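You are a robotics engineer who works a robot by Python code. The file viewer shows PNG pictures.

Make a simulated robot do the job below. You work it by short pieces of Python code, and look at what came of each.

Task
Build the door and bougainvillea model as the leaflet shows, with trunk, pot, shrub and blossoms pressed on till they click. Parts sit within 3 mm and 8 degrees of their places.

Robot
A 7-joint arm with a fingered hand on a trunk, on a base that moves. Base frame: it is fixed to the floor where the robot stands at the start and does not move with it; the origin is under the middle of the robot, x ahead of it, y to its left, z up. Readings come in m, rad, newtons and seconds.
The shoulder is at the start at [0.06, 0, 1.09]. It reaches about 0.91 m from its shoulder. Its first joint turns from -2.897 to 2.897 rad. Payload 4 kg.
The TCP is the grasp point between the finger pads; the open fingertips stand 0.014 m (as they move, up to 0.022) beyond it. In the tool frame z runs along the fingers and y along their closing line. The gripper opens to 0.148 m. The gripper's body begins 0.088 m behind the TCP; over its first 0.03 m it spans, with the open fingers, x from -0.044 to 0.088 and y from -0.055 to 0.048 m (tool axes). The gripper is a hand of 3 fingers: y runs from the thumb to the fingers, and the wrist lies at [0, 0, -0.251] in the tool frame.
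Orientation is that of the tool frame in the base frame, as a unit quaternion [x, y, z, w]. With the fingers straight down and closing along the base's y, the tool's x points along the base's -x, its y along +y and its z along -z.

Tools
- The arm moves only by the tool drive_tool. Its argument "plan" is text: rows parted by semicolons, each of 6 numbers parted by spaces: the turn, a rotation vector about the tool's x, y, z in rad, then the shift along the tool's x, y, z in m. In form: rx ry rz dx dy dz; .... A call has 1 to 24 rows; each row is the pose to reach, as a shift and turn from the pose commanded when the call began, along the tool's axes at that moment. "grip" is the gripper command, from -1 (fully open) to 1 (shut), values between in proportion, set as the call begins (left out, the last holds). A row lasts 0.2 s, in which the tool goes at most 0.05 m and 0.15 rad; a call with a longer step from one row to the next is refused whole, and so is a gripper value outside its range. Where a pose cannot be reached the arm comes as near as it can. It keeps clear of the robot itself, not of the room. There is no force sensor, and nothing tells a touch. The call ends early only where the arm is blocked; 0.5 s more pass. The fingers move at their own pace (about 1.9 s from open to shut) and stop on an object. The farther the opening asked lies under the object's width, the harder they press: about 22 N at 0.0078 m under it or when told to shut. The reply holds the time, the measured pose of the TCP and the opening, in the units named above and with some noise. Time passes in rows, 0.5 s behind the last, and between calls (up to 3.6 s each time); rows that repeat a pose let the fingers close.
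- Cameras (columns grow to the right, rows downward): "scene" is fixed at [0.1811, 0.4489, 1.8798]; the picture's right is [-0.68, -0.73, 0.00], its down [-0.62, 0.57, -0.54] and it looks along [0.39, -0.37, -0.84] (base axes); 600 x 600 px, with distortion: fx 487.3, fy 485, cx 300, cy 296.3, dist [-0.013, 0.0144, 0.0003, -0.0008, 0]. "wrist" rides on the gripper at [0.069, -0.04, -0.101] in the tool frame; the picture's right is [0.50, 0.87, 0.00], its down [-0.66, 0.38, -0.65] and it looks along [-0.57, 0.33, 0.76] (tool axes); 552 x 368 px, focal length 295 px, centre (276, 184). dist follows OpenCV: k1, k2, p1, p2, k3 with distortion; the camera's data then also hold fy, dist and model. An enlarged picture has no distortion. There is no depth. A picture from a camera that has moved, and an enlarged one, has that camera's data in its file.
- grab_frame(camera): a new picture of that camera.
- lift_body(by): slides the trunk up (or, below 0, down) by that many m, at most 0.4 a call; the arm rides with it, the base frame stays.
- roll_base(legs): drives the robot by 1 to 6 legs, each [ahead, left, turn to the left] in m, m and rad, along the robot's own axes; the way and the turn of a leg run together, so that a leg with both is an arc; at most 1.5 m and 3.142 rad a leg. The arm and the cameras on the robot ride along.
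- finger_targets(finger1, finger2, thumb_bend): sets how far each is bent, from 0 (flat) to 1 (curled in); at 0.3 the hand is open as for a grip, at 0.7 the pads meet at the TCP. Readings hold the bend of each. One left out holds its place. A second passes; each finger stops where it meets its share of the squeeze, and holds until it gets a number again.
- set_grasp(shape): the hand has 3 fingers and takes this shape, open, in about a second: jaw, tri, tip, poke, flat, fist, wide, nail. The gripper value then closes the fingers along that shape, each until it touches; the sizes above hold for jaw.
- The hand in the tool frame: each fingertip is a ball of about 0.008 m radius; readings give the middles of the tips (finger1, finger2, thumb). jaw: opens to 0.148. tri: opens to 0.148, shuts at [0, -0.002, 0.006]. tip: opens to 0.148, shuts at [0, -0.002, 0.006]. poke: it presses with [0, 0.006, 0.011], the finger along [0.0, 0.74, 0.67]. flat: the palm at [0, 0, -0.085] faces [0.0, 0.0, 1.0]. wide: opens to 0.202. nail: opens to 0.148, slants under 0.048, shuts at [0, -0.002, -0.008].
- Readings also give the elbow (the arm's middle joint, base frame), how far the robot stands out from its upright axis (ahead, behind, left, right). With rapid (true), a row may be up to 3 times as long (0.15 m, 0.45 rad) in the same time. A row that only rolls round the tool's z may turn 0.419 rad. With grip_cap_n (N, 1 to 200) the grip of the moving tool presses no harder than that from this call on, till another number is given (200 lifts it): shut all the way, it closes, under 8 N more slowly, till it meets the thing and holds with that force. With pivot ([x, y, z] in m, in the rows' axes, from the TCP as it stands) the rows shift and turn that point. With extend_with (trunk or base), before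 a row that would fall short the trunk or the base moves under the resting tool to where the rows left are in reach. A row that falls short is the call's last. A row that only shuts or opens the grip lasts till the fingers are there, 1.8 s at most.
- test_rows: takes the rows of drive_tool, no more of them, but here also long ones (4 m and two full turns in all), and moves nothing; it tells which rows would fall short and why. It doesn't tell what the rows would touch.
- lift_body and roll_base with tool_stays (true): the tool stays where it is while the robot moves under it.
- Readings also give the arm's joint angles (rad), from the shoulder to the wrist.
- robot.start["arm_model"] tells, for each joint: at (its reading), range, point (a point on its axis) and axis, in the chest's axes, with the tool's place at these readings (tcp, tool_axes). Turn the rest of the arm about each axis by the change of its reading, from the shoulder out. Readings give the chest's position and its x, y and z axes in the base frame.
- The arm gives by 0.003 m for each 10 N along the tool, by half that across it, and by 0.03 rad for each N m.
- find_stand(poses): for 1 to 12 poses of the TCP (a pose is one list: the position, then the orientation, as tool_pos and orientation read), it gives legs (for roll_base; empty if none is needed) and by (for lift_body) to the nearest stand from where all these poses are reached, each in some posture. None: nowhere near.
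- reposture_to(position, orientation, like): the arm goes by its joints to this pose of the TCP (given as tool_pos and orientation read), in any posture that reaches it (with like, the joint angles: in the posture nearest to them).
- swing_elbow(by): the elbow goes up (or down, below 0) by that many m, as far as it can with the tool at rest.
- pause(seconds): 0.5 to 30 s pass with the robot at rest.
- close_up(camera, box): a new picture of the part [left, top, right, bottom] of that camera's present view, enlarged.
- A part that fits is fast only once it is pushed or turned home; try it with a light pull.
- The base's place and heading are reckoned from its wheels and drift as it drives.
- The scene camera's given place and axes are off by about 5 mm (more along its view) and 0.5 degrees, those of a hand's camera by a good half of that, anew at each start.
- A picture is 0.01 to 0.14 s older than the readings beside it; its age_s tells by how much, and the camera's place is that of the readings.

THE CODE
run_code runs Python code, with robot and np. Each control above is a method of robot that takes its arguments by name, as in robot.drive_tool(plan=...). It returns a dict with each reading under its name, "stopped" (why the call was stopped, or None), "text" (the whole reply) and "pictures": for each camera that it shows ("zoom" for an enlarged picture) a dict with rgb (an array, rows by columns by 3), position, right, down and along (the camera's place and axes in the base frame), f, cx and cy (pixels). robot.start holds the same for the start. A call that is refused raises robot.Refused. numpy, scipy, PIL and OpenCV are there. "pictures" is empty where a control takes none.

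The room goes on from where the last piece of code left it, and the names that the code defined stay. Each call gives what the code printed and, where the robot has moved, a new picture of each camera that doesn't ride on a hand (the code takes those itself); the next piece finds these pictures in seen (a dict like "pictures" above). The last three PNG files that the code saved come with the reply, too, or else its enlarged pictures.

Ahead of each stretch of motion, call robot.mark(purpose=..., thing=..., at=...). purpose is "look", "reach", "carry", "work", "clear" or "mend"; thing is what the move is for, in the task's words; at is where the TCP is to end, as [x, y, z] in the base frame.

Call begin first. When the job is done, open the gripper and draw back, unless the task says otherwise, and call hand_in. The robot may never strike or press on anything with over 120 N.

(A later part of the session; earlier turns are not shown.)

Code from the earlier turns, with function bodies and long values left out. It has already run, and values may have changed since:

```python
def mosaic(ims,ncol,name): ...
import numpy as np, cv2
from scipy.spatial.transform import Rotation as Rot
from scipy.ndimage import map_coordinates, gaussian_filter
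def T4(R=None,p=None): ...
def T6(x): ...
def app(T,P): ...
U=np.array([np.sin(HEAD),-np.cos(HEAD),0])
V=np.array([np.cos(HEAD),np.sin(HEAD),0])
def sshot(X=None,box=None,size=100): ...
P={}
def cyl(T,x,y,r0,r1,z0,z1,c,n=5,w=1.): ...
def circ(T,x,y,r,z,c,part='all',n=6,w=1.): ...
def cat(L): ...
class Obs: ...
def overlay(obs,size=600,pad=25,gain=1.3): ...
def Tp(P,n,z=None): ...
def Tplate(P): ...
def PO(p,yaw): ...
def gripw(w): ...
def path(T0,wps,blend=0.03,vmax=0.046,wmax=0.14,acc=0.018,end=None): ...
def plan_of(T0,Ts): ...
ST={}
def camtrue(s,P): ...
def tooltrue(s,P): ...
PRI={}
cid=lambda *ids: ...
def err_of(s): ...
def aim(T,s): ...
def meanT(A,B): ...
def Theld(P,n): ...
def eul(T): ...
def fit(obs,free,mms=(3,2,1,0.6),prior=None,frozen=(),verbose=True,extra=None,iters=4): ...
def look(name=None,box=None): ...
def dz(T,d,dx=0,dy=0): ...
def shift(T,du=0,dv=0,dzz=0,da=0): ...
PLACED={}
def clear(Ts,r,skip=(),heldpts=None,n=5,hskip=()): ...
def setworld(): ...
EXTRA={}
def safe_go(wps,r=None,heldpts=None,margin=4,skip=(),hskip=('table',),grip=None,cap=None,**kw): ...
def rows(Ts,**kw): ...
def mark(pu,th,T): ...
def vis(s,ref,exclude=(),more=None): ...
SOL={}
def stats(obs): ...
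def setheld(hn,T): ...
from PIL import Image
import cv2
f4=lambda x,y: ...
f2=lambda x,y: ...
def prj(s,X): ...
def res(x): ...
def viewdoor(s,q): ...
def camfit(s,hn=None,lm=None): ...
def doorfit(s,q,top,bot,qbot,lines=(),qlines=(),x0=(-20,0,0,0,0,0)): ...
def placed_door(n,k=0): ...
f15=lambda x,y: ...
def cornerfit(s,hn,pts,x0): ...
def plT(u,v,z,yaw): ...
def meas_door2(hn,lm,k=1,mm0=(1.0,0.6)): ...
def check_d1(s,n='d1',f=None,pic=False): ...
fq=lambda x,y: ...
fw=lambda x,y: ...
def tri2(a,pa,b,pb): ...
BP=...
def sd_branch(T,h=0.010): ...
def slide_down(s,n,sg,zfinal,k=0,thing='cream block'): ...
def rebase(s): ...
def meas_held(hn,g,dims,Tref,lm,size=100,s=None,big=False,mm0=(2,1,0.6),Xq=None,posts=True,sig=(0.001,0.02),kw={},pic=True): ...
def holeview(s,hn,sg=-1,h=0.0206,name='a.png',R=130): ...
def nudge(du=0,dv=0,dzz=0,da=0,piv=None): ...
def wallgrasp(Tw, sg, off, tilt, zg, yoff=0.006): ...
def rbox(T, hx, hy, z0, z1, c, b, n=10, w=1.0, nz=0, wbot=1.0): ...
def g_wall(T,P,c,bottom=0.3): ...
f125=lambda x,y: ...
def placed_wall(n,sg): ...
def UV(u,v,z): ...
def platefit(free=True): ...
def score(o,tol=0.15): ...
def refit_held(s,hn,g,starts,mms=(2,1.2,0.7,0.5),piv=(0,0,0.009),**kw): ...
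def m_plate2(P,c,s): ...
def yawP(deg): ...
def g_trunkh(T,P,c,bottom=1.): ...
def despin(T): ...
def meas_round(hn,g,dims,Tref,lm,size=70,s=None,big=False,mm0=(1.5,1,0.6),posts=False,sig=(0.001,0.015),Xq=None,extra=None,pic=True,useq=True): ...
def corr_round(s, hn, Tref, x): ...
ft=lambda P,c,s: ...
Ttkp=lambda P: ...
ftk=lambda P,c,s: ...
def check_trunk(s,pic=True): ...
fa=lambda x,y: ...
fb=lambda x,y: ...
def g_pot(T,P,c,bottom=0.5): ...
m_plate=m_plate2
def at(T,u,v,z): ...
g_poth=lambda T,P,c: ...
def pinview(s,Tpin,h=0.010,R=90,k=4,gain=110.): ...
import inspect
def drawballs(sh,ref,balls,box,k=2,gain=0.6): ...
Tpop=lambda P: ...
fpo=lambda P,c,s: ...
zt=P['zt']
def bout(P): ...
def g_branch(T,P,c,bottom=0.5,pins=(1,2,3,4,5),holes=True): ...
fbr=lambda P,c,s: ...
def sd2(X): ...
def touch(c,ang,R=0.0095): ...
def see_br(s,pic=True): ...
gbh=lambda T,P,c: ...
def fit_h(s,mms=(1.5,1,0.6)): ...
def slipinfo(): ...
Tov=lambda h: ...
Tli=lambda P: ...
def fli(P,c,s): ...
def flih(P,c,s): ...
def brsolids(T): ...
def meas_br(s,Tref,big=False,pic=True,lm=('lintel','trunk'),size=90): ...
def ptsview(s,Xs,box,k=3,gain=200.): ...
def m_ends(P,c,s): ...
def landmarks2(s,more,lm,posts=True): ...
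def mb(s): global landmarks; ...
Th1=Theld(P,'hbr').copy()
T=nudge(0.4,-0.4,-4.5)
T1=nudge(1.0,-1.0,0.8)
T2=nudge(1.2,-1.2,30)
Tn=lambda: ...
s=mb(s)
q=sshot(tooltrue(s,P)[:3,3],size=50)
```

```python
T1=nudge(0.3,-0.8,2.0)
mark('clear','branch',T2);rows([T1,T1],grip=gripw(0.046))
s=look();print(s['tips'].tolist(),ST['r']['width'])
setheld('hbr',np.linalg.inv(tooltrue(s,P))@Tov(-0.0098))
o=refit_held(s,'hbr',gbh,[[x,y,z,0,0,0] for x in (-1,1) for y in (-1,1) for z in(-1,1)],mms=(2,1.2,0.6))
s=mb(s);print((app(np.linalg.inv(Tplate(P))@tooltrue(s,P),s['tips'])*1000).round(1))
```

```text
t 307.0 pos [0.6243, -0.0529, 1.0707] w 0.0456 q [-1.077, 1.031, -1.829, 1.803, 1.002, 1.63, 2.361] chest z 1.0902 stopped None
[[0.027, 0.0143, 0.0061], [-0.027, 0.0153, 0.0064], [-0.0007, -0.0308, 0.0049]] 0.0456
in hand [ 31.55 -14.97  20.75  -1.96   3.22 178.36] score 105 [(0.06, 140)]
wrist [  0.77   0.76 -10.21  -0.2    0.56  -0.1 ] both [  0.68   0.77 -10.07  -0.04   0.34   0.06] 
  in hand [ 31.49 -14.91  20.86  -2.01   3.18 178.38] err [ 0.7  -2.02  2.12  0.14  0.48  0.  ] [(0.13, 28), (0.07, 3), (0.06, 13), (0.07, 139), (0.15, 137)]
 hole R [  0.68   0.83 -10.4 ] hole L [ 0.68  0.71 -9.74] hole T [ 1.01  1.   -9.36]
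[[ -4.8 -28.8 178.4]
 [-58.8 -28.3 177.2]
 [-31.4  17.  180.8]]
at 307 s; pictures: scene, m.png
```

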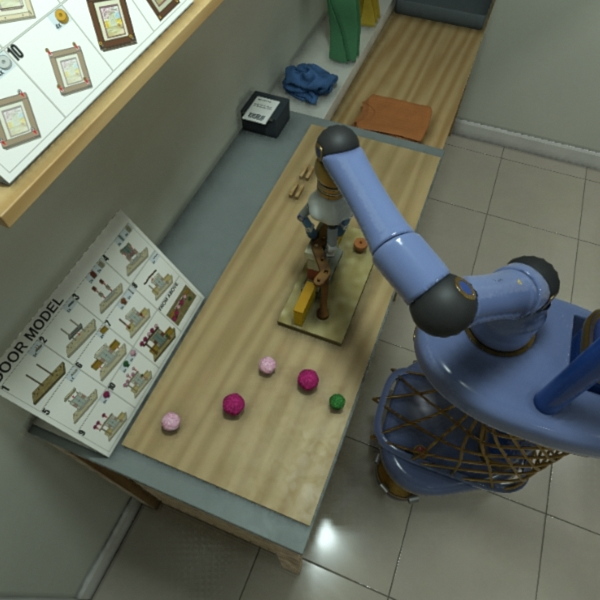

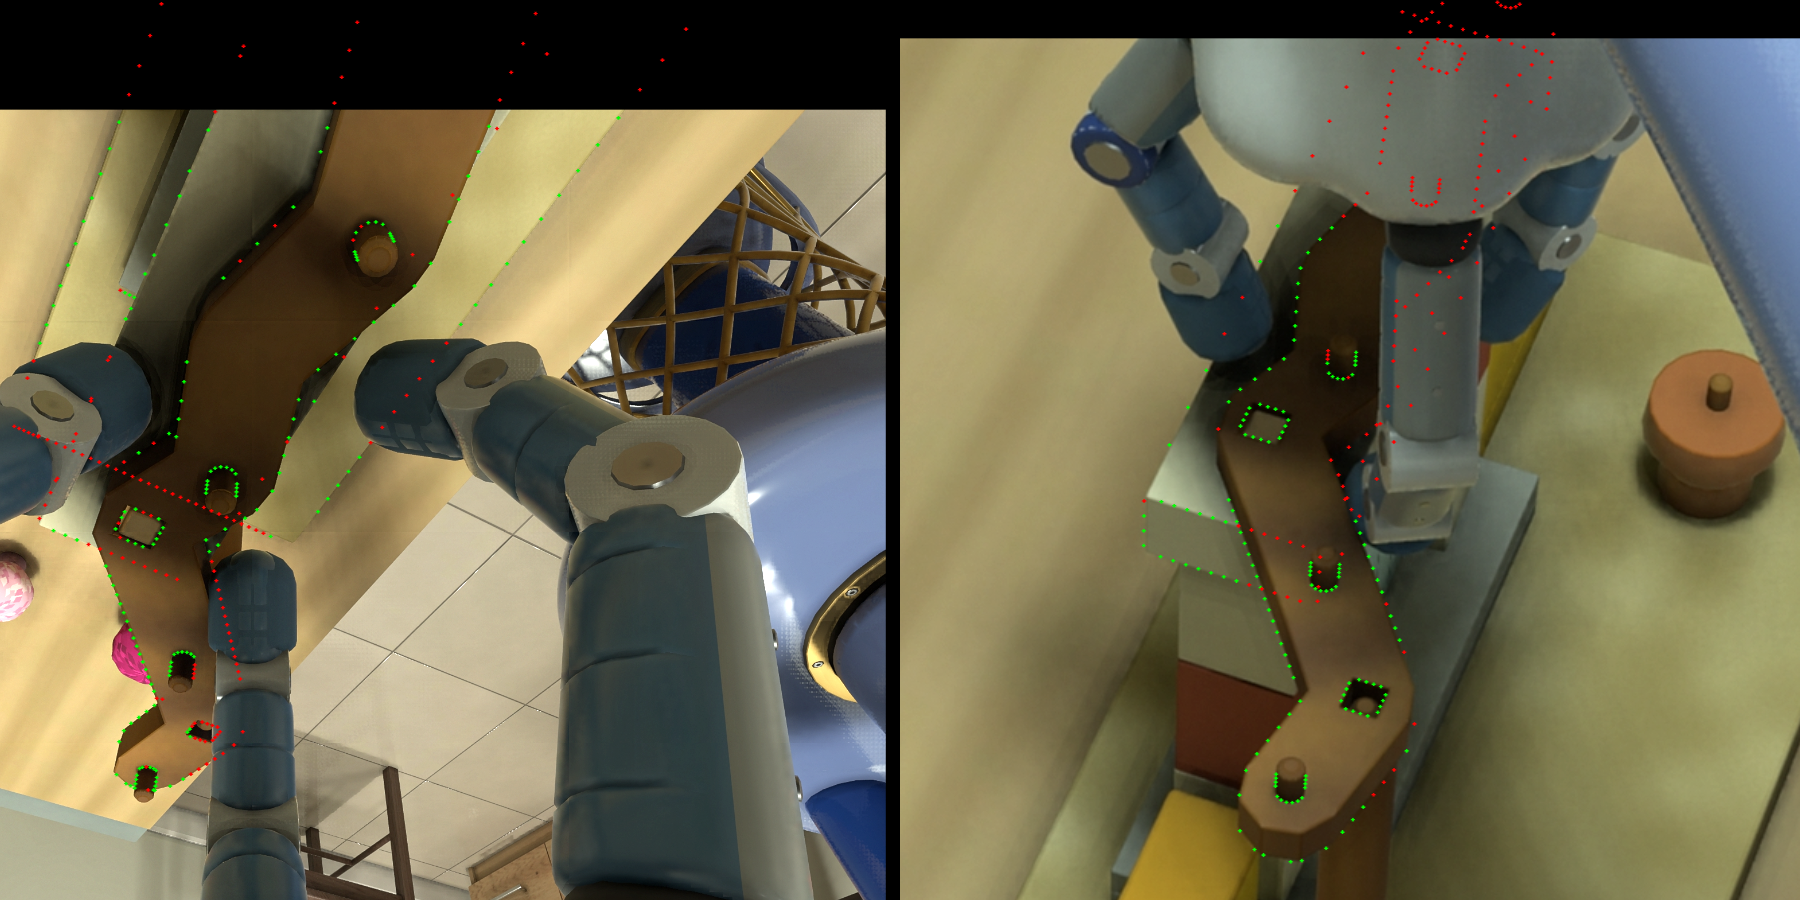

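```python
for k,v in zip(['bpu','bpv','bpz','bprx','bpry','bpa'],[0.0006,0.0006,0.1649,0,0.003,0.001]): P[k]=v
BPP=['bpu','bpv','bpz','bprx','bpry','bpa']
Tbp=lambda P:Tplate(P)@T6(np.array([P[k] for k in BPP]))
fbp=lambda P,c,s:g_branch(Tbp(P),P,c,bottom=0.7)
PLACED['branch']=(Tbp,fbp)
for i in range(7): SOL['br%d'%i]=(lambda i:lambda:brsolids(Tbp(P))['br%d'%i])(i)
BRS=tuple('br%d'%i for i in range(7))
for k in range(1,6): BP['p%d'%k]=np.array([P['bp%dx'%k],P['bp%dy'%k]])
EXTRA['branch']=sd_branch(Tbp(P));setworld()
def tiltpose(c,camaz,tilt,piv=(0,-0.001,0.009)):
    T=PO(np.zeros(3),yawP(camaz-120));a=yawP(camaz);ax=np.array([-np.sin(a),np.cos(a),0])
    T[:3,:3]=Rot.from_rotvec(ax*np.radians(tilt)).as_matrix()@T[:3,:3];T[:3,3]=np.array(c)-T[:3,:3]@np.array(piv);return T
def back(T,d): return T@T4(None,[0,0,-d])
c1=np.array([P['m1x'],P['m1y'],zt+0.029]);Tg=tiltpose(c1,80,20)
print('cam',app(np.linalg.inv(Tplate(P)),app(Tg,np.array([0.069,-0.04,-0.101]))-0)*1000,app(np.linalg.inv(Tplate(P)),c1)*1000)
T0=ST['cmd'];W1=shift(T0,0.001,-0.002,0.035)
W2=meanT(W1,dz(Tg,0.2));W2[:3,3]=UV(0.46,0.47,W1[2,3]+0.005);W3=dz(back(Tg,0.03),0.075);W4=dz(back(Tg,0.025),0.025)
Ts=path(T0,[W1,W2,W3,W4]);print(len(Ts))
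for cl in clear([T0]+Ts,np.array([0.038]*3),n=6): print(cl)
Tp4=tiltpose(app(Tbp(P),np.r_[BP['p4'],0.039]),80,20)
print(robot.test_rows(plan=plan_of(T0,[W1,W2,W3,Tg,dz(Tg,0.25),dz(Tp4,0.03),Tp4]))['text'][:400])
for nm in ('m1','m2','m3','p1','p2','gr'): print(nm,np.r_[P[nm+'x'],P[nm+'y'],0]@U,np.r_[P[nm+'x'],P[nm+'y'],0]@V)
ims=[cv2.resize(sshot(np.array([P[nm+'x'],P[nm+'y'],zt+0.025]),size=40)['rgb'],(500,500),interpolation=cv2.INTER_CUBIC) for nm in ('m2','m3','p1','p2','gr','m1')]
mosaic(ims,3,'m.png')
```

```text
cam [234.0024 -17.7992  83.7761] [ 213.8227 -128.0686    7.517 ]
11
(-0.0, 'branch', 'f2d', np.float64(0.0))
(4.2, 'lintel', 'thd', np.float64(0.0))
(18.8, 'postL', 'thd', np.float64(0.0))
(26.4, 'm1', 'thd', np.float64(1.0))
(27.5, 'stackL', 'thd', np.float64(0.0))
(30.3, 'trunkpin', 'f2m', np.float64(0.0))
every row is in reach
fingertips at the last pose, as now bent (base frame): [[0.673, -0.116, 1.086], [0.623, -0.102, 1.102], [0.658, -0.065, 1.086]]
m1 0.5639951264252686 0.4251292717124729
m2 0.06783064928948504 0.4868137887805682
m3 -0.04018846928338438 0.6131234569404774
p1 0.06938667508064134 0.5830755596605716
p2 -0.12015251391616112 0.7196269201270235
gr 0.04452136209867699 0.41173321131791984
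at 307 s; pictures: scene, m.png
```

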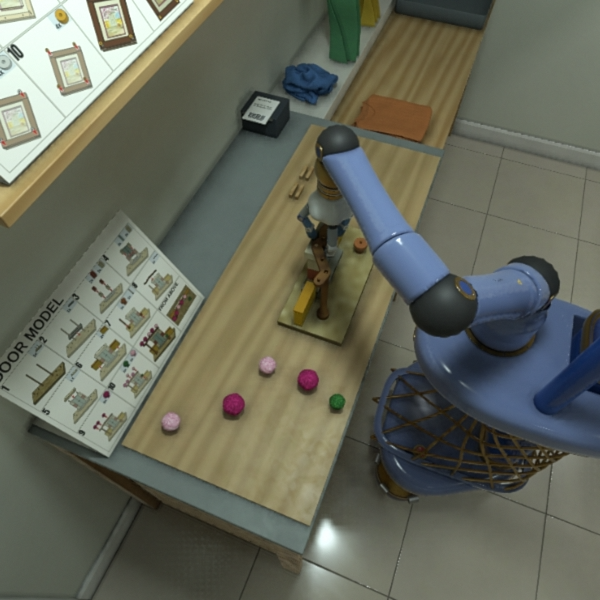

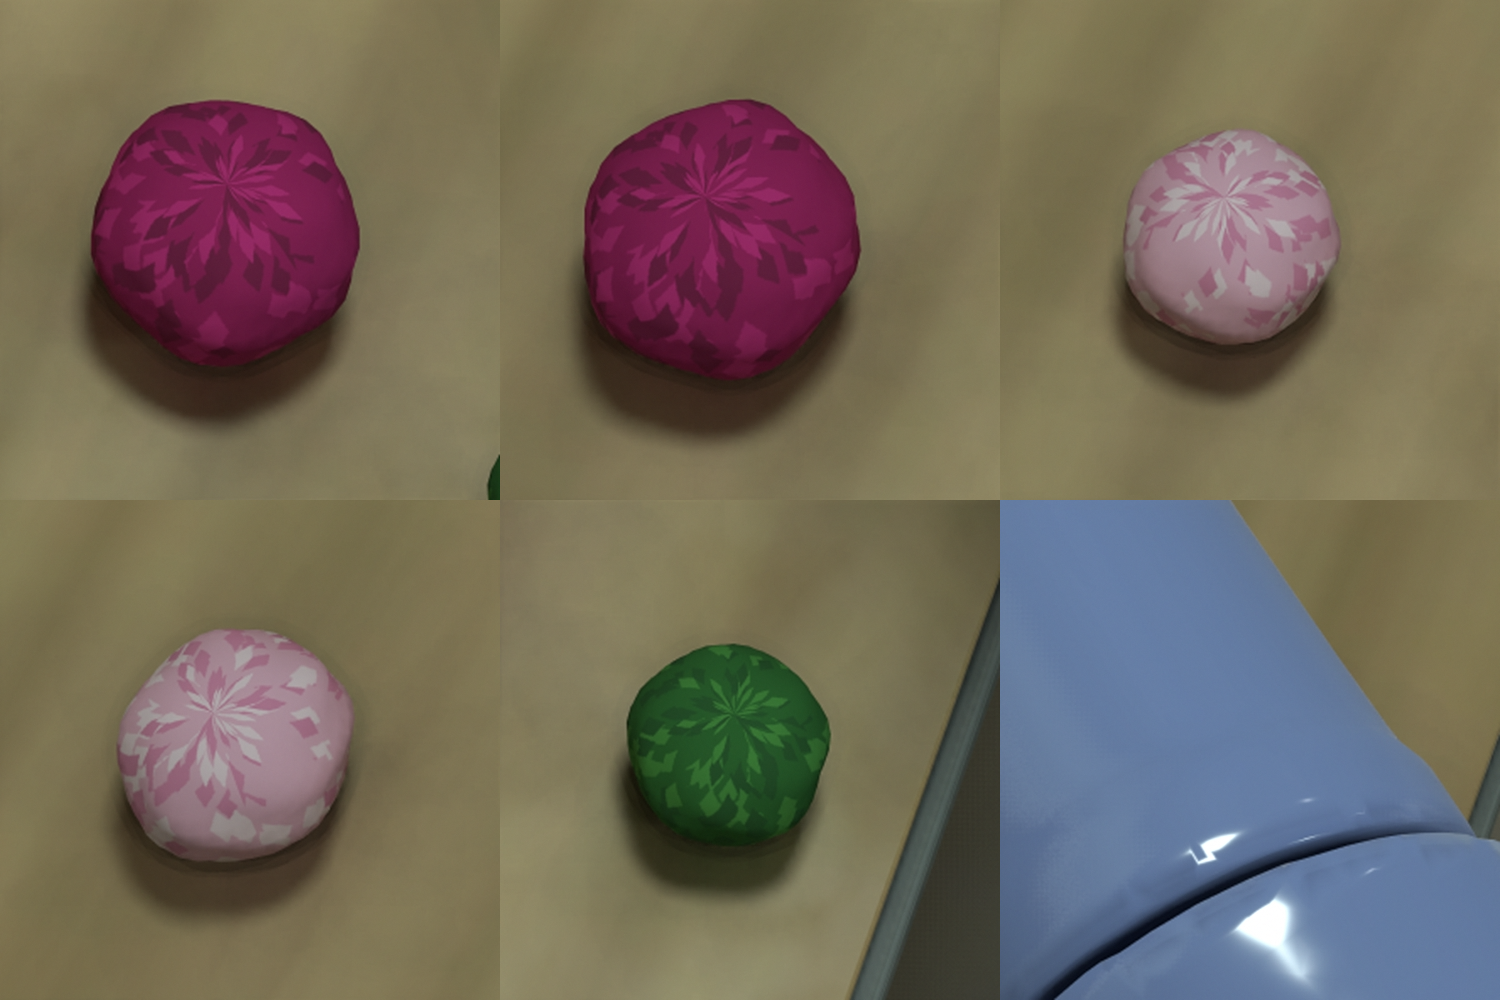

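```python
mark('clear','branch',W1);rows([shift(T0,0.001,-0.002,0.012),W1])
mark('reach','magenta blossom',W4);safe_go([W2,W3,W4],r=np.array([0.039]*3),margin=8,grip=gripw(0.062))
s=look();sM=s
q=sshot(c1,size=40)
mosaic([cv2.resize(s['rgb'][:1200,500:1700],(900,900),interpolation=cv2.INTER_AREA),cv2.resize(q['rgb'],(900,900),interpolation=cv2.INTER_CUBIC)],2,'m.png')
```

```text
t 308.0 pos [0.6201, -0.0545, 1.1076] w 0.0455 q [-1.075, 0.995, -1.887, 1.737, 0.956, 1.702, 2.379] chest z 1.0897 stopped None
clear [(20.2, 'branch', 'thd', 0.17), (27.0, 'm1', 'thd', 1.0), (32.6, 'postR', 'thd', 0.25), (38.0, 'lintel', 'thd', 0.27)]
t 310.5 pos [0.6396, -0.3203, 0.9504] w 0.0614 q [-0.26, 0.915, -1.246, 1.77, 0.632, 1.367, 1.105] chest z 1.0898 stopped None
at 311 s; pictures: scene, m.png
```

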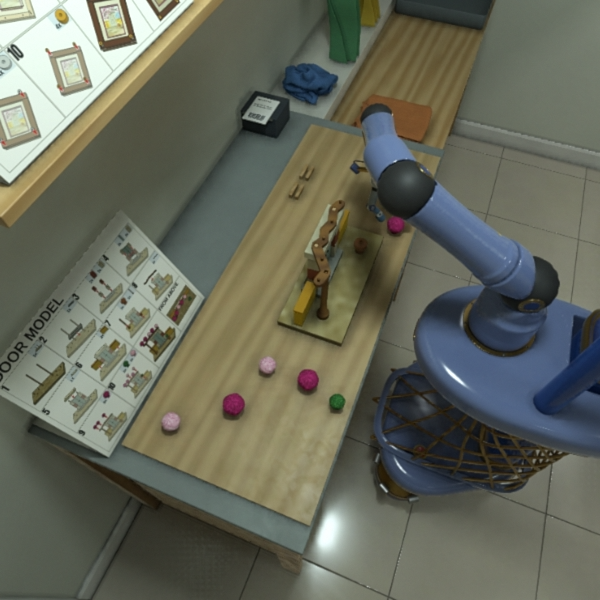

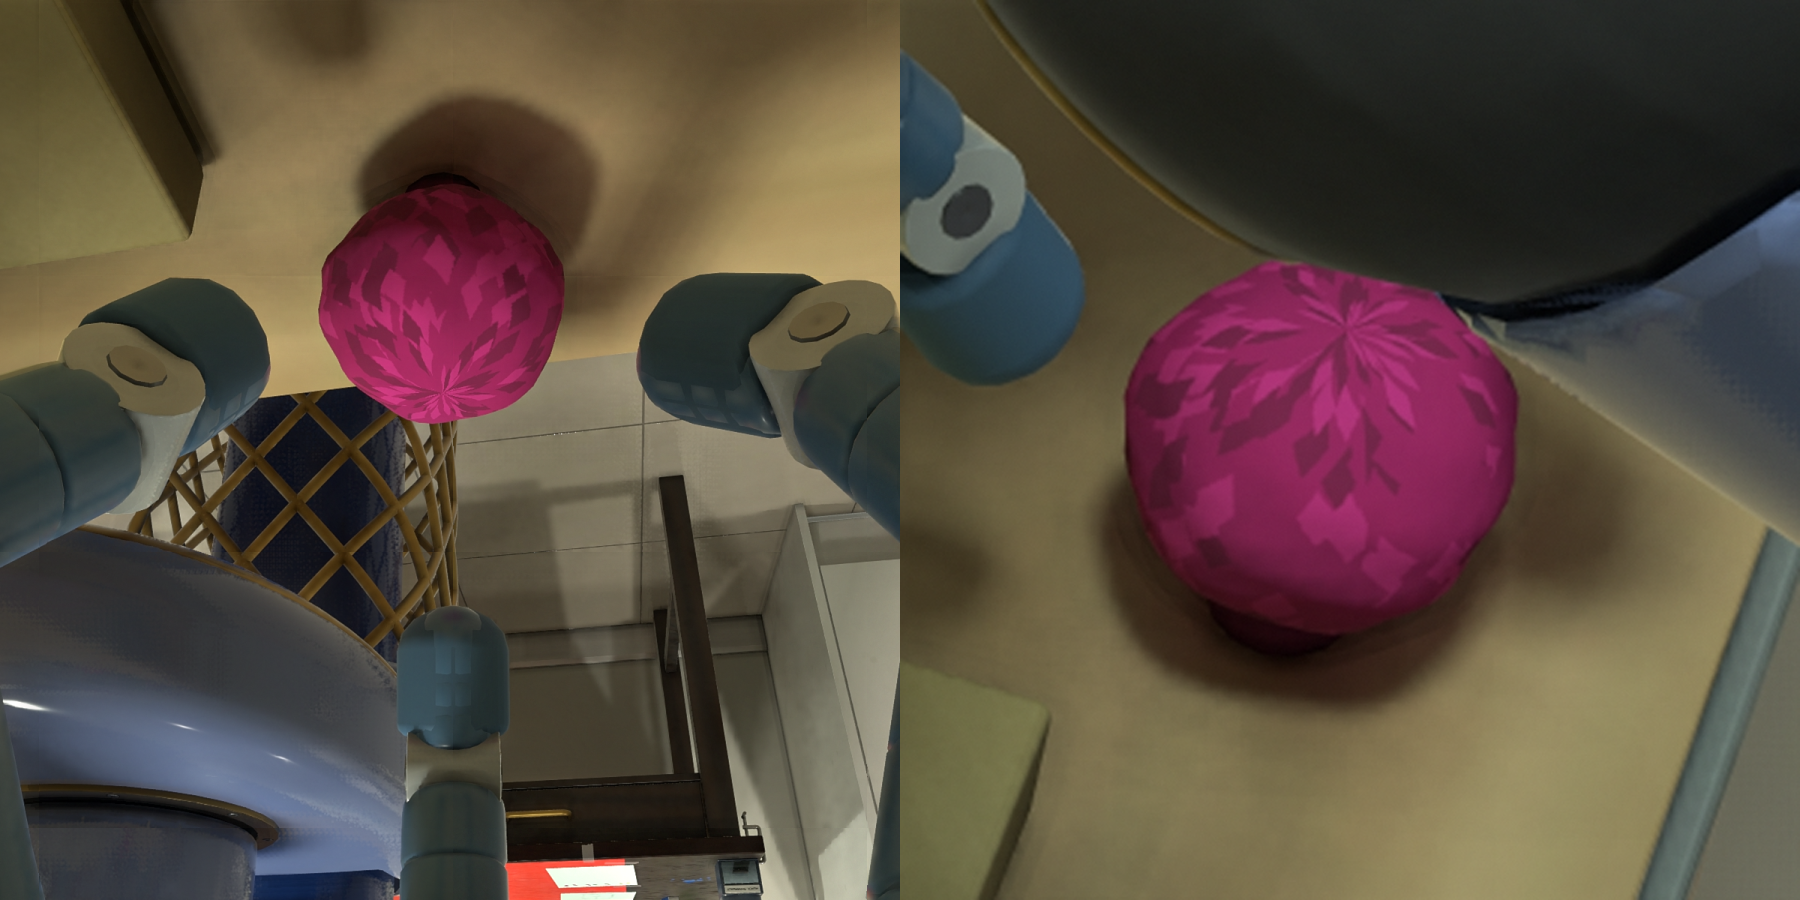

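```python
o=o[0] if isinstance(o,list) else o
print({k:(np.shape(v) if hasattr(v,'shape') else type(v)) for k,v in o.__dict__.items()},[k for k in type(o).__dict__])
import dis,io
def disn(f):
    b=io.StringIO();dis.dis(f,file=b);return b.getvalue()
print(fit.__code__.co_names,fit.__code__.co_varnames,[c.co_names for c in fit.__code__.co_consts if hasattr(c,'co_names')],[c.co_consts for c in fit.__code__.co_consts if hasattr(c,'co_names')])
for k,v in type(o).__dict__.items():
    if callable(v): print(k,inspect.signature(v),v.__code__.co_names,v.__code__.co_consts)
def findpole(sh,p0,R,iters=8):
    p=np.array(p0,float);x0,y0=int(p[0]-2*R),int(p[1]-2*R);x0=max(x0,0);y0=max(y0,0);im=sh['rgb'][y0:y0+int(4*R),x0:x0+int(4*R)].astype(np.float32)
    g=np.log(im.sum(2)+20);g=cv2.GaussianBlur(g,(0,0),0.8);gx=cv2.Sobel(g,cv2.CV_32F,1,0);gy=cv2.Sobel(g,cv2.CV_32F,0,1);m=np.hypot(gx,gy)+1e-9;nx,ny=gx/m,gy/m
    yy,xx=np.mgrid[:g.shape[0],:g.shape[1]];xx=xx+x0;yy=yy+y0;m=np.minimum(m,np.percentile(m,90))
    for it in range(iters):
        dx,dy=xx-p[0],yy-p[1];r=np.hypot(dx,dy)+1e-6;e=(nx*dx+ny*dy)/r
        w=m**2*(r<R)*(r>2)/(1+(e/(0.5 if it<3 else 0.2))**2)**2/np.maximum(r,R/4)
        A=np.array([[(w*nx*nx).sum(),(w*nx*ny).sum()],[(w*nx*ny).sum(),(w*ny*ny).sum()]]);b=nx*xx+ny*yy;p=np.linalg.solve(A,[(w*nx*b).sum(),(w*ny*b).sum()])
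    return p
pw=findpole(s,(500+443*4/3,392*4/3),30);pq=findpole(q,((1348-900)*2/3,320*2/3),30);print(pw,pq)
X,d=tri2(s,pw,q,pq);print(X,(X[2]-zt)*1000,d*1000)
def crossview(sh,p,R,k=6):
    x0,y0=int(p[0]-R),int(p[1]-R);im=cv2.resize(np.clip((sh['rgb'][y0:y0+2*R,x0:x0+2*R]/200.)**0.7*255,0,255).astype(np.uint8),None,fx=k,fy=k,interpolation=cv2.INTER_CUBIC)
    cv2.circle(im,(int((p[0]-x0+.5)*k),int((p[1]-y0+.5)*k)),3,(0,255,0),-1);return im
mosaic([crossview(s,pw,50),crossview(q,pq,50),crossview(s,(1090,245),75,4),crossview(q,(250,420),75,4)],2,'m.png')
```

```text
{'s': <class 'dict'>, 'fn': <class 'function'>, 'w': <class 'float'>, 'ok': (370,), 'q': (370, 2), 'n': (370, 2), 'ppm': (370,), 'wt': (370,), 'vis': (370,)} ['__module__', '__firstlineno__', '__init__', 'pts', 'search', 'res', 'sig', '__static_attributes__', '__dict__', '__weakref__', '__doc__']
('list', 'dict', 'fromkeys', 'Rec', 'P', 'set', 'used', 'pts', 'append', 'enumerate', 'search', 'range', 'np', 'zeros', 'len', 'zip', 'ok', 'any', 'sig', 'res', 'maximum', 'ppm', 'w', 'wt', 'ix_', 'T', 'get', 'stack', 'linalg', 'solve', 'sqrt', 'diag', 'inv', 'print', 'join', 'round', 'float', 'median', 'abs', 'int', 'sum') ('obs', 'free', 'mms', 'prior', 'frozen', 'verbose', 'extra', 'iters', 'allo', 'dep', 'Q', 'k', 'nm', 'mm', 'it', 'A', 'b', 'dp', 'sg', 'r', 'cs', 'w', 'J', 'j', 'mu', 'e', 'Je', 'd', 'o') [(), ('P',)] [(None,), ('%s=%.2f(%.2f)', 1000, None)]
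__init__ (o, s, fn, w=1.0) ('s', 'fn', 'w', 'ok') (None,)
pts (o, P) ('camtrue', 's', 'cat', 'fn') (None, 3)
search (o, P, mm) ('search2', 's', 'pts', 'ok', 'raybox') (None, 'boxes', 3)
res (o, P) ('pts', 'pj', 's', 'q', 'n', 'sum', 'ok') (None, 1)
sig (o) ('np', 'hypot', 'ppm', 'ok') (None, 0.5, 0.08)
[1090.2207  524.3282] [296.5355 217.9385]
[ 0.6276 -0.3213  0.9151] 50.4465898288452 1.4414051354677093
at 311 s; pictures: m.png
```

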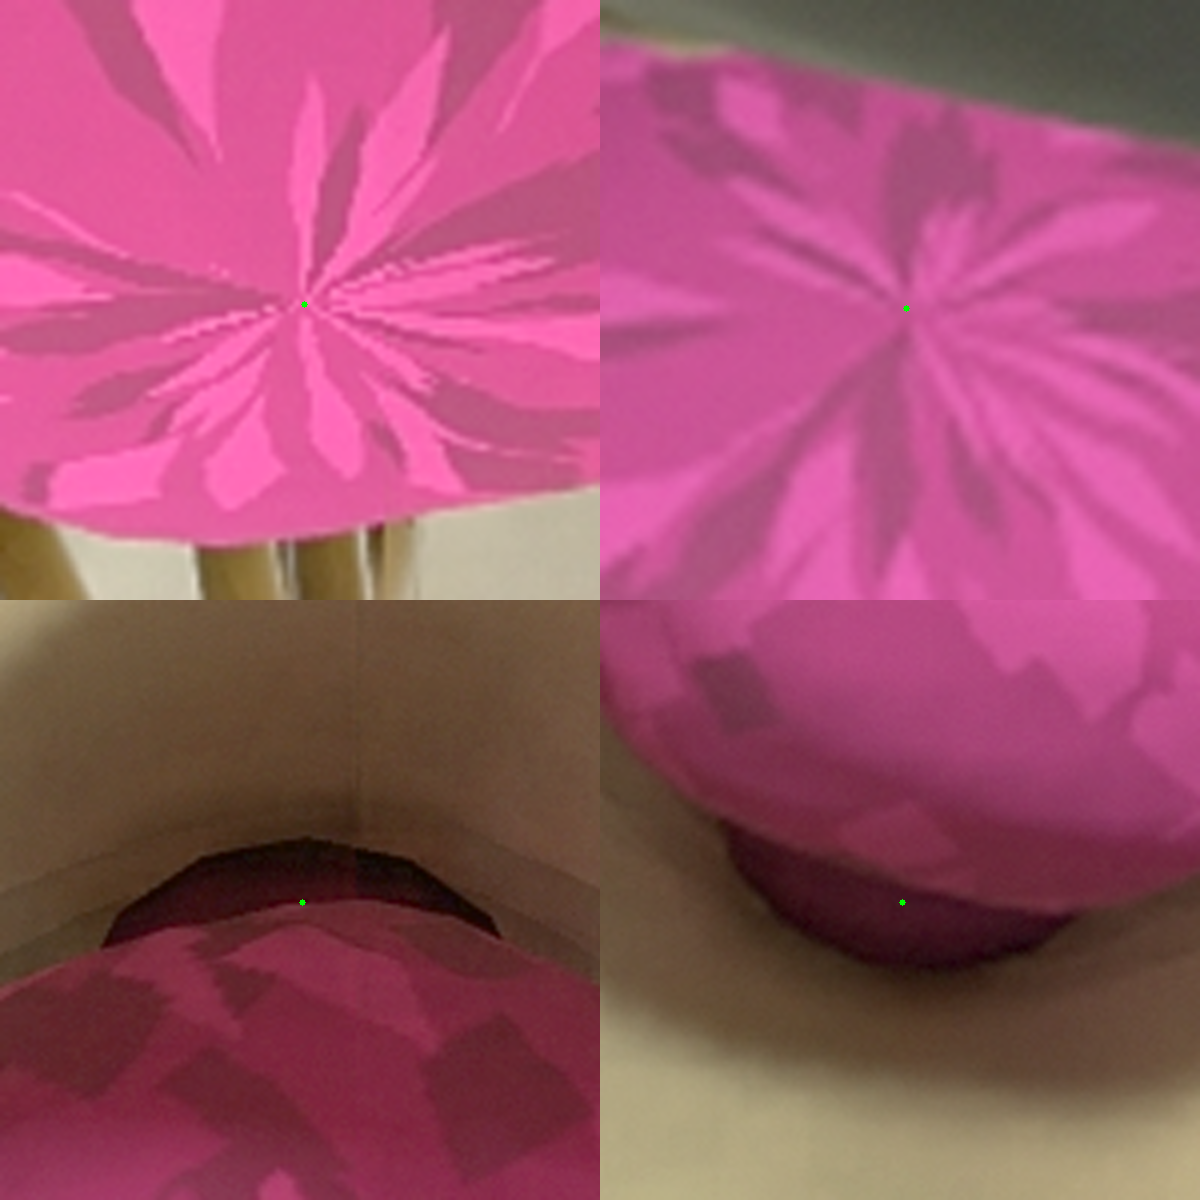

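```python
P.update(mH=0.0505,mS=0.0085,mR=0.023,mC=0.029,pH=0.044,pS=0.0085,pR=0.019,pC=0.026,gH=0.042,gS=0.0085,gR=0.0175,gC=0.025)
def g_blos(kind,grow=0.0008):
    def g(T,P,c):
        R=P[kind+'R']+grow;C=app(T,np.array([0,0,P[kind+'C']]));S=P[kind+'S'];L=[]
        for l in circ(T,0,0,S,0.0001,c,'near',n=14)+cyl(T,0,0,S,S,0.0005,0.006,c,n=5):
            d=l[0]-c;d=d/np.linalg.norm(d,axis=1)[:,None];e=np.linalg.norm(np.cross(d,C-c),axis=1);L.append((l[0],l[1],l[2]&(e>R),l[3]))
        return L
    return g
def sil(sh,kind,C,R):
    # silhouette points of the ball by colour, along rays from its centre
    c,z=prj(sh,C);rp=R*sh['f']/z;im=cv2.GaussianBlur(sh['rgb'].astype(np.float32),(0,0),1.0)+3;r_,g_,b_=im[...,0],im[...,1],im[...,2]
    f={'m':np.log(r_*b_/g_/g_),'p':np.log(r_*b_/g_/g_),'g':np.log(g_*g_/r_/b_)}[kind];out=[]
    for a in np.arange(0,360,5):
        t=np.linspace(0.75,1.25,101)*rp;e=np.array([np.cos(np.radians(a)),np.sin(np.radians(a))]);xy=c+t[:,None]*e
        v=map_coordinates(f,[xy[:,1],xy[:,0]],order=1,mode='nearest');th={'m':0.8,'p':0.05,'g':0.75}[kind]
        ins=v>th
        if not ins[:8].all() or ins[-1]: continue
        k=np.argmin(ins);p=xy[k]
        if sh.get('cam')=='wrist' and sh['mask'][int(p[1]/2),int(p[0]/2)]: continue
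        out.append(p)
    return np.array(out)
def silres(sh,pts,C,R):
    T=camtrue(sh,P);d=np.c_[(pts[:,0]-sh['cx'])/sh['f'],(pts[:,1]-sh['cy'])/sh['f'],np.ones(len(pts))]@T[:3,:3].T;d/=np.linalg.norm(d,axis=1)[:,None]
    return np.linalg.norm(np.cross(d,C-T[:3,3]),axis=1)-R
def poleres(sh,p,X):
    a,z=prj(sh,X);return (a-p)*z/sh['f']
fit([Obs(vis(s,s,('plate',)),m_plate),Obs(vis(s,s,('pot',)),fpo)],cid(s['id']),mms=(4,2.5,1.5,0.8),prior=PRI)
X,d=tri2(s,pw,q,pq);print((X[2]-zt)*1000,d*1000);P['m1x'],P['m1y']=X[:2]
fm1=lambda P,c,s_:g_blos('m')(Tp(P,'m1'),P,c)
Cb=lambda:app(Tp(P,'m1'),np.array([0,0,P['mC']]));Pb=lambda:app(Tp(P,'m1'),np.array([0,0,P['mH']]))
sw=sil(s,'m',Cb(),P['mR']);sq_=sil(q,'m',Cb(),P['mR']);print(len(sw),len(sq_))
ob=[Obs(vis(s,s,('plate',)),m_plate),Obs(s,fm1),Obs(q,fm1)]
def ex(P_): 
    return np.r_[poleres(s,pw,Pb())/0.00008,poleres(q,pq,Pb())/0.00015,np.tanh(silres(s,sw,Cb(),P['mR'])/0.002)*0.002/0.0015,np.tanh(silres(q,sq_,Cb(),P['mR'])/0.002)*0.002/0.0015]
fit(ob,cid(s['id'])+['m1x','m1y','mH','mS','mR','mC'],mms=(2,1.2,0.7),prior=PRI,extra=ex)
print(ex(P)[:4],np.std(silres(s,sw,Cb(),P['mR']))*1000,eul(err_of(s)))
mosaic([overlay(ob[:2],size=800),overlay(ob[2:],size=800,pad=150)],2,'m.png')
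```

```text
cw176_0=1.97(0.18)  cw176_1=-0.73(0.12)  cw176_2=0.67(0.14)  cw176_3=4.15(1.50)  cw176_4=4.28(1.21)  cw176_5=2.14(1.13)
med|res| mm, n: [(0.03, 16), (0.09, 31)]
48.61312149134578 0.033917877518436106
72 72
cw176_0=1.71(0.30)  cw176_1=-1.08(0.15)  cw176_2=0.83(0.45)  cw176_3=-1.51(1.86)  cw176_4=0.63(1.93)  cw176_5=4.23(1.03)  m1x=627.97(0.08)  m1y=-321.86(0.12)  mH=50.50(20.00)  mS=9.15(0.11)  mR=23.00(20.00)  mC=29.00(20.00)
med|res| mm, n: [(0.03, 16), (0.04, 16), (0.07, 24)]
[ 2.6203 19.7994  4.5842 -6.8366] 1.068995100047737 [ 3.9  -2.38  0.39  0.06  0.56  0.17]
at 311 s; pictures: m.png
```

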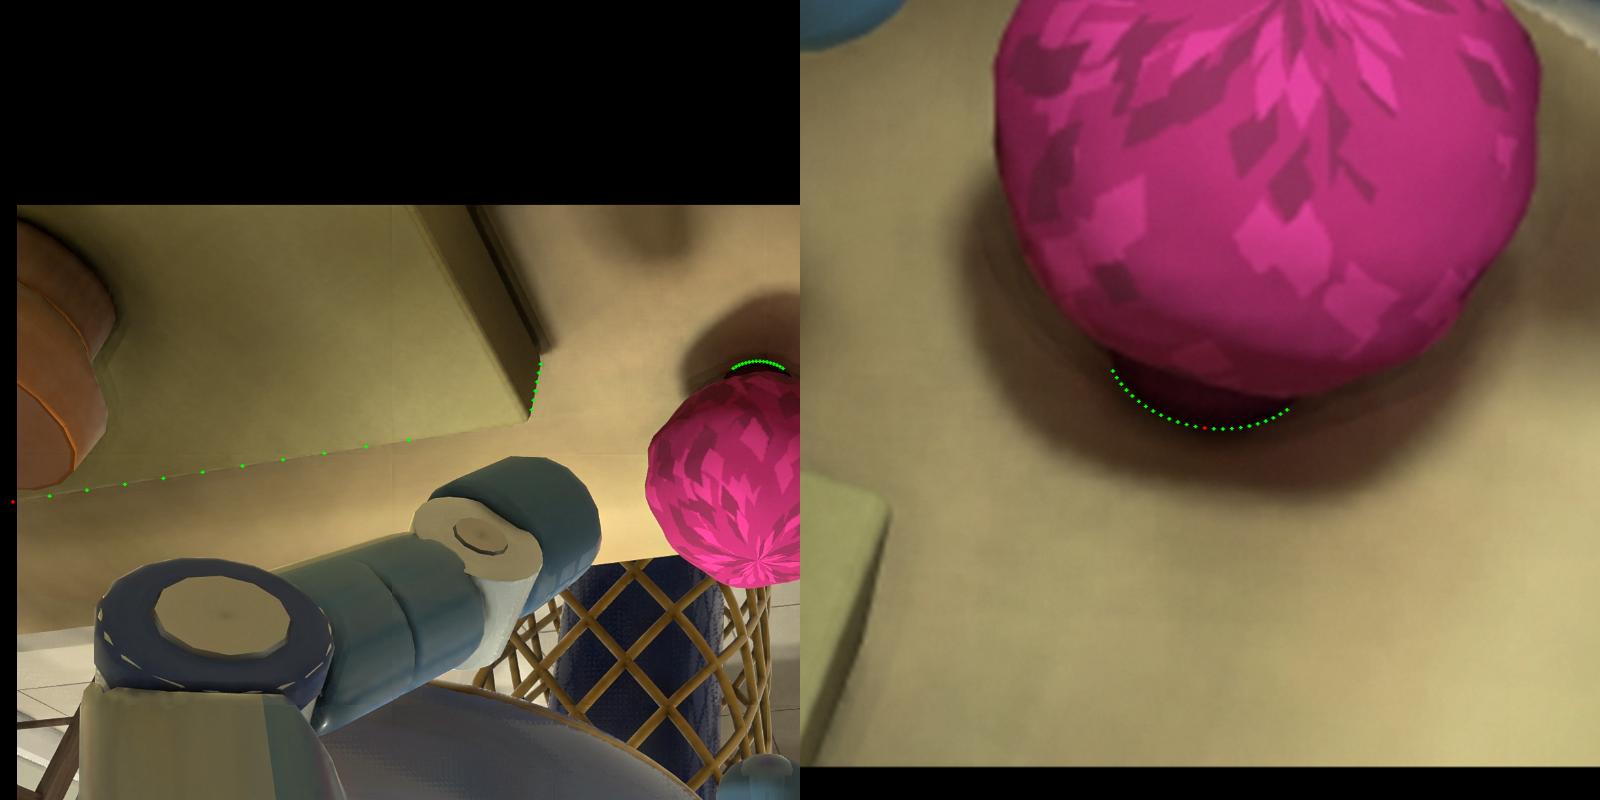

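```python
def silres(sh,pts,C,R,P=P):
    T=camtrue(sh,P);d=np.c_[(pts[:,0]-sh['cx'])/sh['f'],(pts[:,1]-sh['cy'])/sh['f'],np.ones(len(pts))]@T[:3,:3].T;d/=np.linalg.norm(d,axis=1)[:,None]
    return np.linalg.norm(np.cross(d,C-T[:3,3]),axis=1)-R
def poleres(sh,p,X,P=P):
    Y=app(np.linalg.inv(camtrue(sh,P)),X);return Y[:2]-(p-[sh['cx'],sh['cy']])/sh['f']*Y[2]
def blosres(shots,T,kind,P):
    # shots: (shot,pole pixel,silhouette points)
    C=app(T,np.array([0,0,P[kind+'C']]));X=app(T,np.array([0,0,P[kind+'H']]));r=[]
    for sh,p,sp in shots:
        if p is not None: r.append(poleres(sh,p,X,P)/(0.00008 if sh['cam']=='wrist' else 0.00018))
        if sp is not None and len(sp): r.append(np.tanh(silres(sh,sp,C,P[kind+'R'],P)/0.002)*0.002/0.003)
    return np.concatenate(r)
ob=[Obs(vis(s,s,('plate',)),m_plate),Obs(vis(s,s,('pot',)),fpo),Obs(s,fm1),Obs(q,fm1)]
shots=[(s,pw,sw),(q,pq,sq_)]
ex=lambda P_:blosres(shots,Tp(P_,'m1'),'m',P_)
fit(ob,cid(s['id'])+['m1x','m1y','mH','mS','mR','mC'],mms=(2,1.2,0.7),prior=PRI,extra=ex)
print(poleres(s,pw,Pb())*1000,poleres(q,pq,Pb())*1000,np.std(silres(s,sw,Cb(),P['mR']))*1000,np.round(silres(s,sw,Cb(),P['mR'])*1000,1),eul(err_of(s)))
mosaic([overlay(ob[:3],size=800),overlay(ob[3:],size=800,pad=150)],2,'m.png')
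```

```text
cw176_0=1.86(0.17)  cw176_1=-0.70(0.11)  cw176_2=0.65(0.13)  cw176_3=3.95(1.44)  cw176_4=3.94(1.16)  cw176_5=3.17(1.01)  m1x=628.17(0.08)  m1y=-321.94(0.10)  mH=48.56(0.14)  mS=9.35(0.10)  mR=22.57(0.28)  mC=27.10(0.59)
med|res| mm, n: [(0.04, 16), (0.09, 31), (0.04, 10), (0.07, 20)]
[0.0415 0.0095] [0.2593 0.12  ] 0.5774461587763629 [ 0.1 -0.2 -0.3 -0.3 -0.1 -0.2 -0.1  0.1  0.3  0.3  0.2  0.1 -0.2 -0.5 -0.7 -0.9 -0.9 -0.7 -0.4 -0.2 -0.2 -0.1  0.2 -0.2 -0.3 -0.3 -0.1  0.2  0.2  0.2  0.3
  0.1  0.2  0.5  0.9  1.2  1.2  0.9  0.7  0.8  1.2  0.9  0.3 -0.3 -0.5 -0.7 -0.6 -0.7 -0.7 -0.9 -1.  -0.3  0.3  0.6  0.3  0.3  0.1 -0.4 -0.9 -0.8 -0.8 -0.7
 -0.8 -0.4  0.2  0.5  0.5  0.9  1.   0.8  0.5  0.5] [ 4.05 -2.    0.21  0.38  0.75  0.1 ]
at 311 s; pictures: m.png
```

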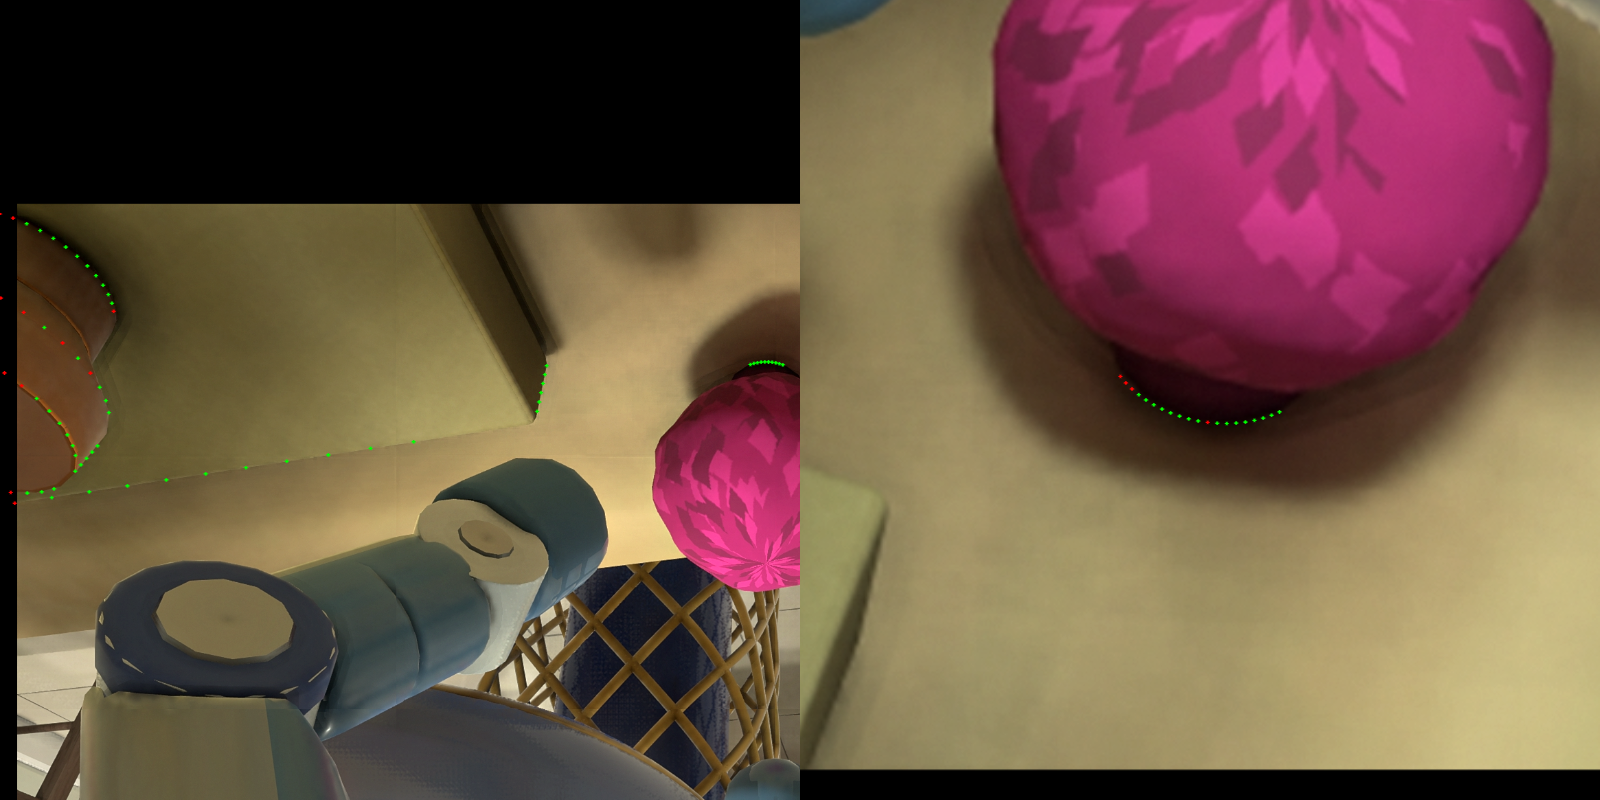

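```python
P['mS']=0.0091
c1=Cb();Tg=tiltpose(c1,80,20,piv=(0,-0.0012,0.009))
Ta=aim(Tg,s);mark('reach','magenta blossom',Ta);safe_go([back(Ta,0.022),Ta],skip=('m1',),margin=4,blend=0.012)
def see_blos(s,name,kind,lms=(),free=(),pic=True,useq=True,mms=(3,2,1.2,0.7)):
    # the blossom stands on the table; fit the hand camera to it
    T=lambda P_:Tp(P_,name);Cw=app(T(P),np.array([0,0,P[kind+'C']]));Pw=app(T(P),np.array([0,0,P[kind+'H']]))
    f=lambda P,c,s_:g_blos(kind,0.0003)(Tp(P,name),P,c)
    pr=dict(PRI);pr.update({n:(0,0.003 if i<3 else 0.003) for i,n in enumerate(cid(s['id']))});pr.update({n:(P[n],0.003) for n in free})
    sw=sil(s,kind,Cw,P[kind+'R']);ol=[Obs(vis(s,s,ex_),fn) for ex_,fn in lms]
    fit(ol,cid(s['id']),mms=(4,2),prior=pr,extra=lambda P_:3*blosres([(s,None,sw)],T(P_),kind,P_),verbose=False)
    sw=sil(s,kind,Cw,P[kind+'R']);pw=findpole(s,findpole(s,prj(s,Pw)[0],45),28);shots=[(s,pw,sw)];ob=ol+[Obs(s,f)]
    fit(ob,cid(s['id'])+list(free),mms=mms,prior=pr,extra=lambda P_:blosres(shots,T(P_),kind,P_),verbose=False)
    s['shots']=shots;s['ob']=ob
    print('centre in tool',(app(np.linalg.inv(tooltrue(s,P))@T(P),np.array([0,0,P[kind+'C']]))*1000).round(2),'pole res',(poleres(s,pw,Pw)*1000).round(2),'sil',round(np.std(silres(s,sw,Cw,P[kind+'R']))*1000,2),len(sw),stats(ob),'err',eul(err_of(s)))
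    if pic: Image.fromarray(blosview(s,ob[-1],pw,sw,Cw)).save('a.png')
def blosview(sh,o,pw,sw,Cw,size=900,half=0.045):
    c,z=prj(sh,Cw);R=int(half*sh['f']/z);x0,y0=int(c[0]-R),int(c[1]-R);k=size/(2*R)
    M=np.array([[k,0,(0.5-x0)*k-0.5],[0,k,(0.5-y0)*k-0.5]]);im=cv2.warpAffine(np.clip((sh['rgb']/200.)**0.65*255,0,255).astype(np.uint8),M,(size,size),flags=cv2.INTER_CUBIC)
    pt=lambda a:(int((a[0]-x0+.5)*k),int((a[1]-y0+.5)*k))
    if sw is not None:
        for a in sw: cv2.circle(im,pt(a),2,(0,255,255),-1)
    if pw is not None: cv2.circle(im,pt(pw),3,(0,255,0),-1)
    for oo in (o if isinstance(o,list) else [o]):
        L=cat(oo.fn(P,camtrue(sh,P)[:3,3],sh));p,_=prj(sh,L[0])
        for a,v,ok in zip(p,L[2],oo.ok):
            if v and abs(a).max()<1e4: cv2.circle(im,pt(a),2,(0,255,0) if ok else (255,0,0),-1)
    return im
s=look();see_blos(s,'m1','m',lms=[(('plate',),m_plate),(('pot',),fpo)])
```

```text
clear [(1.4, 'plate', 'thd', 1.0), (12.2, 'table', 'f1d', 1.0), (42.8, 'potp', 'thp', 1.0), (46.6, 'wAp', 'thp', 0.27)]
Traceback (most recent call last):
  File "code258", line 3, in <module>
    Ta=aim(Tg,s);mark('reach','magenta blossom',Ta);safe_go([back(Ta,0.022),Ta],skip=('m1',),margin=4,blend=0.012)
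                                                    ~~~~~~~^^^^^^^^^^^^^^^^^^^^^^^^^^^^^^^^^^^^^^^^^^^^^^^^^^^^^^^
  File "code75", line 7, in safe_go
    if cl[0][0]<margin: raise RuntimeError('too close')
                        ^^^^^^^^^^^^^^^^^^^^^^^^^^^^^^^
RuntimeError: too close
at 311 s; pictures: none, as the robot has not moved
```

```python
def see_blos(s,name,kind,lms=(),free=(),pic=True,useq=True,mms=(3,2,1.2,0.7)):
    T=lambda P_:Tp(P_,name);Cw=lambda:app(T(P),np.array([0,0,P[kind+'C']]));Pw=lambda:app(T(P),np.array([0,0,P[kind+'H']]))
    f=lambda P,c,s_:g_blos(kind,0.0003)(Tp(P,name),P,c)
    pr=dict(PRI);pr.update({n:(0,0.003 if i<3 else 0.003) for i,n in enumerate(cid(s['id']))});pr.update({n:(P[n],0.003) for n in free})
    sw=sil(s,kind,Cw(),P[kind+'R']);ol=[Obs(vis(s,s,ex_),fn) for ex_,fn in lms]
    fit(ol,cid(s['id']),mms=(4,2),prior=pr,extra=lambda P_:3*blosres([(s,None,sw)],T(P_),kind,P_),verbose=False)
    sw=sil(s,kind,Cw(),P[kind+'R']);pw=findpole(s,findpole(s,prj(s,Pw())[0],45),28);shots=[(s,pw,sw)];ob=ol+[Obs(s,f)]
    fit(ob,cid(s['id'])+list(free),mms=mms,prior=pr,extra=lambda P_:blosres(shots,T(P_),kind,P_),verbose=False)
    s['shots']=shots;s['ob']=ob
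    print('centre in tool',(app(np.linalg.inv(tooltrue(s,P)),Cw())*1000).round(2),'pole res',(poleres(s,pw,Pw())*1000).round(2),'sil',round(np.std(silres(s,sw,Cw(),P[kind+'R']))*1000,2),len(sw),stats(ob),'err',eul(err_of(s)))
    if pic: Image.fromarray(blosview(s,ob[-1],pw,sw,Cw())).save('a.png')
def blosview(sh,o,pw,sw,Cw,size=900,half=0.045):
    c,z=prj(sh,Cw);R=int(half*sh['f']/z);x0,y0=int(c[0]-R),int(c[1]-R);k=size/(2*R)
    M=np.array([[k,0,(0.5-x0)*k-0.5],[0,k,(0.5-y0)*k-0.5]]);im=cv2.warpAffine(np.clip((sh['rgb']/200.)**0.65*255,0,255).astype(np.uint8),M,(size,size),flags=cv2.INTER_CUBIC)
    pt=lambda a:(int((a[0]-x0+.5)*k),int((a[1]-y0+.5)*k))
    if sw is not None:
        for a in sw: cv2.circle(im,pt(a),2,(0,255,255),-1)
    if pw is not None: cv2.circle(im,pt(pw),3,(0,255,0),-1)
    for oo in (o if isinstance(o,list) else [o]):
        L=cat(oo.fn(P,camtrue(sh,P)[:3,3],sh));p,_=prj(sh,L[0]);oks=oo.ok if oo.ok is not None else np.zeros(len(p),bool)
        for a,v,ok in zip(p,L[2],oks):
            if v and abs(a).max()<1e4: cv2.circle(im,pt(a),2,(0,255,0) if ok else (255,0,0),-1)
    return im
Tg=tiltpose(c1,56,20,piv=(0,-0.0012,0.009))
Ta=Tg.copy();Ta[:3,3]-=tooltrue(s,P)[:3,3]-s['cmd'][:3,3]
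mark('reach','magenta blossom',Ta);safe_go([back(Ta,0.022),Ta],skip=('m1',),margin=4,blend=0.012)
s=look();see_blos(s,'m1','m',lms=[(('plate',),m_plate),(('pot',),fpo)])
```

```text
clear [(12.4, 'table', 'f1d', 1.0), (14.4, 'plate', 'thd', 1.0), (44.1, 'wAp', 'thp', 0.42), (60.1, 'potp', 'thm', 0.0)]
t 312.2 pos [0.6265, -0.3247, 0.9007] w 0.0614 q [-0.171, 1.012, -1.215, 1.824, 0.812, 1.381, 1.34] chest z 1.09 stopped None
centre in tool [-0.32 -0.58  9.58] pole res [-0.03 -0.01] sil 1.07 65 [(0.96, 1), (0.1, 5), (0.06, 28)] err [ 3.24 -3.97 -0.3   0.19  0.5  -0.57]
at 312 s; pictures: scene, a.png
```

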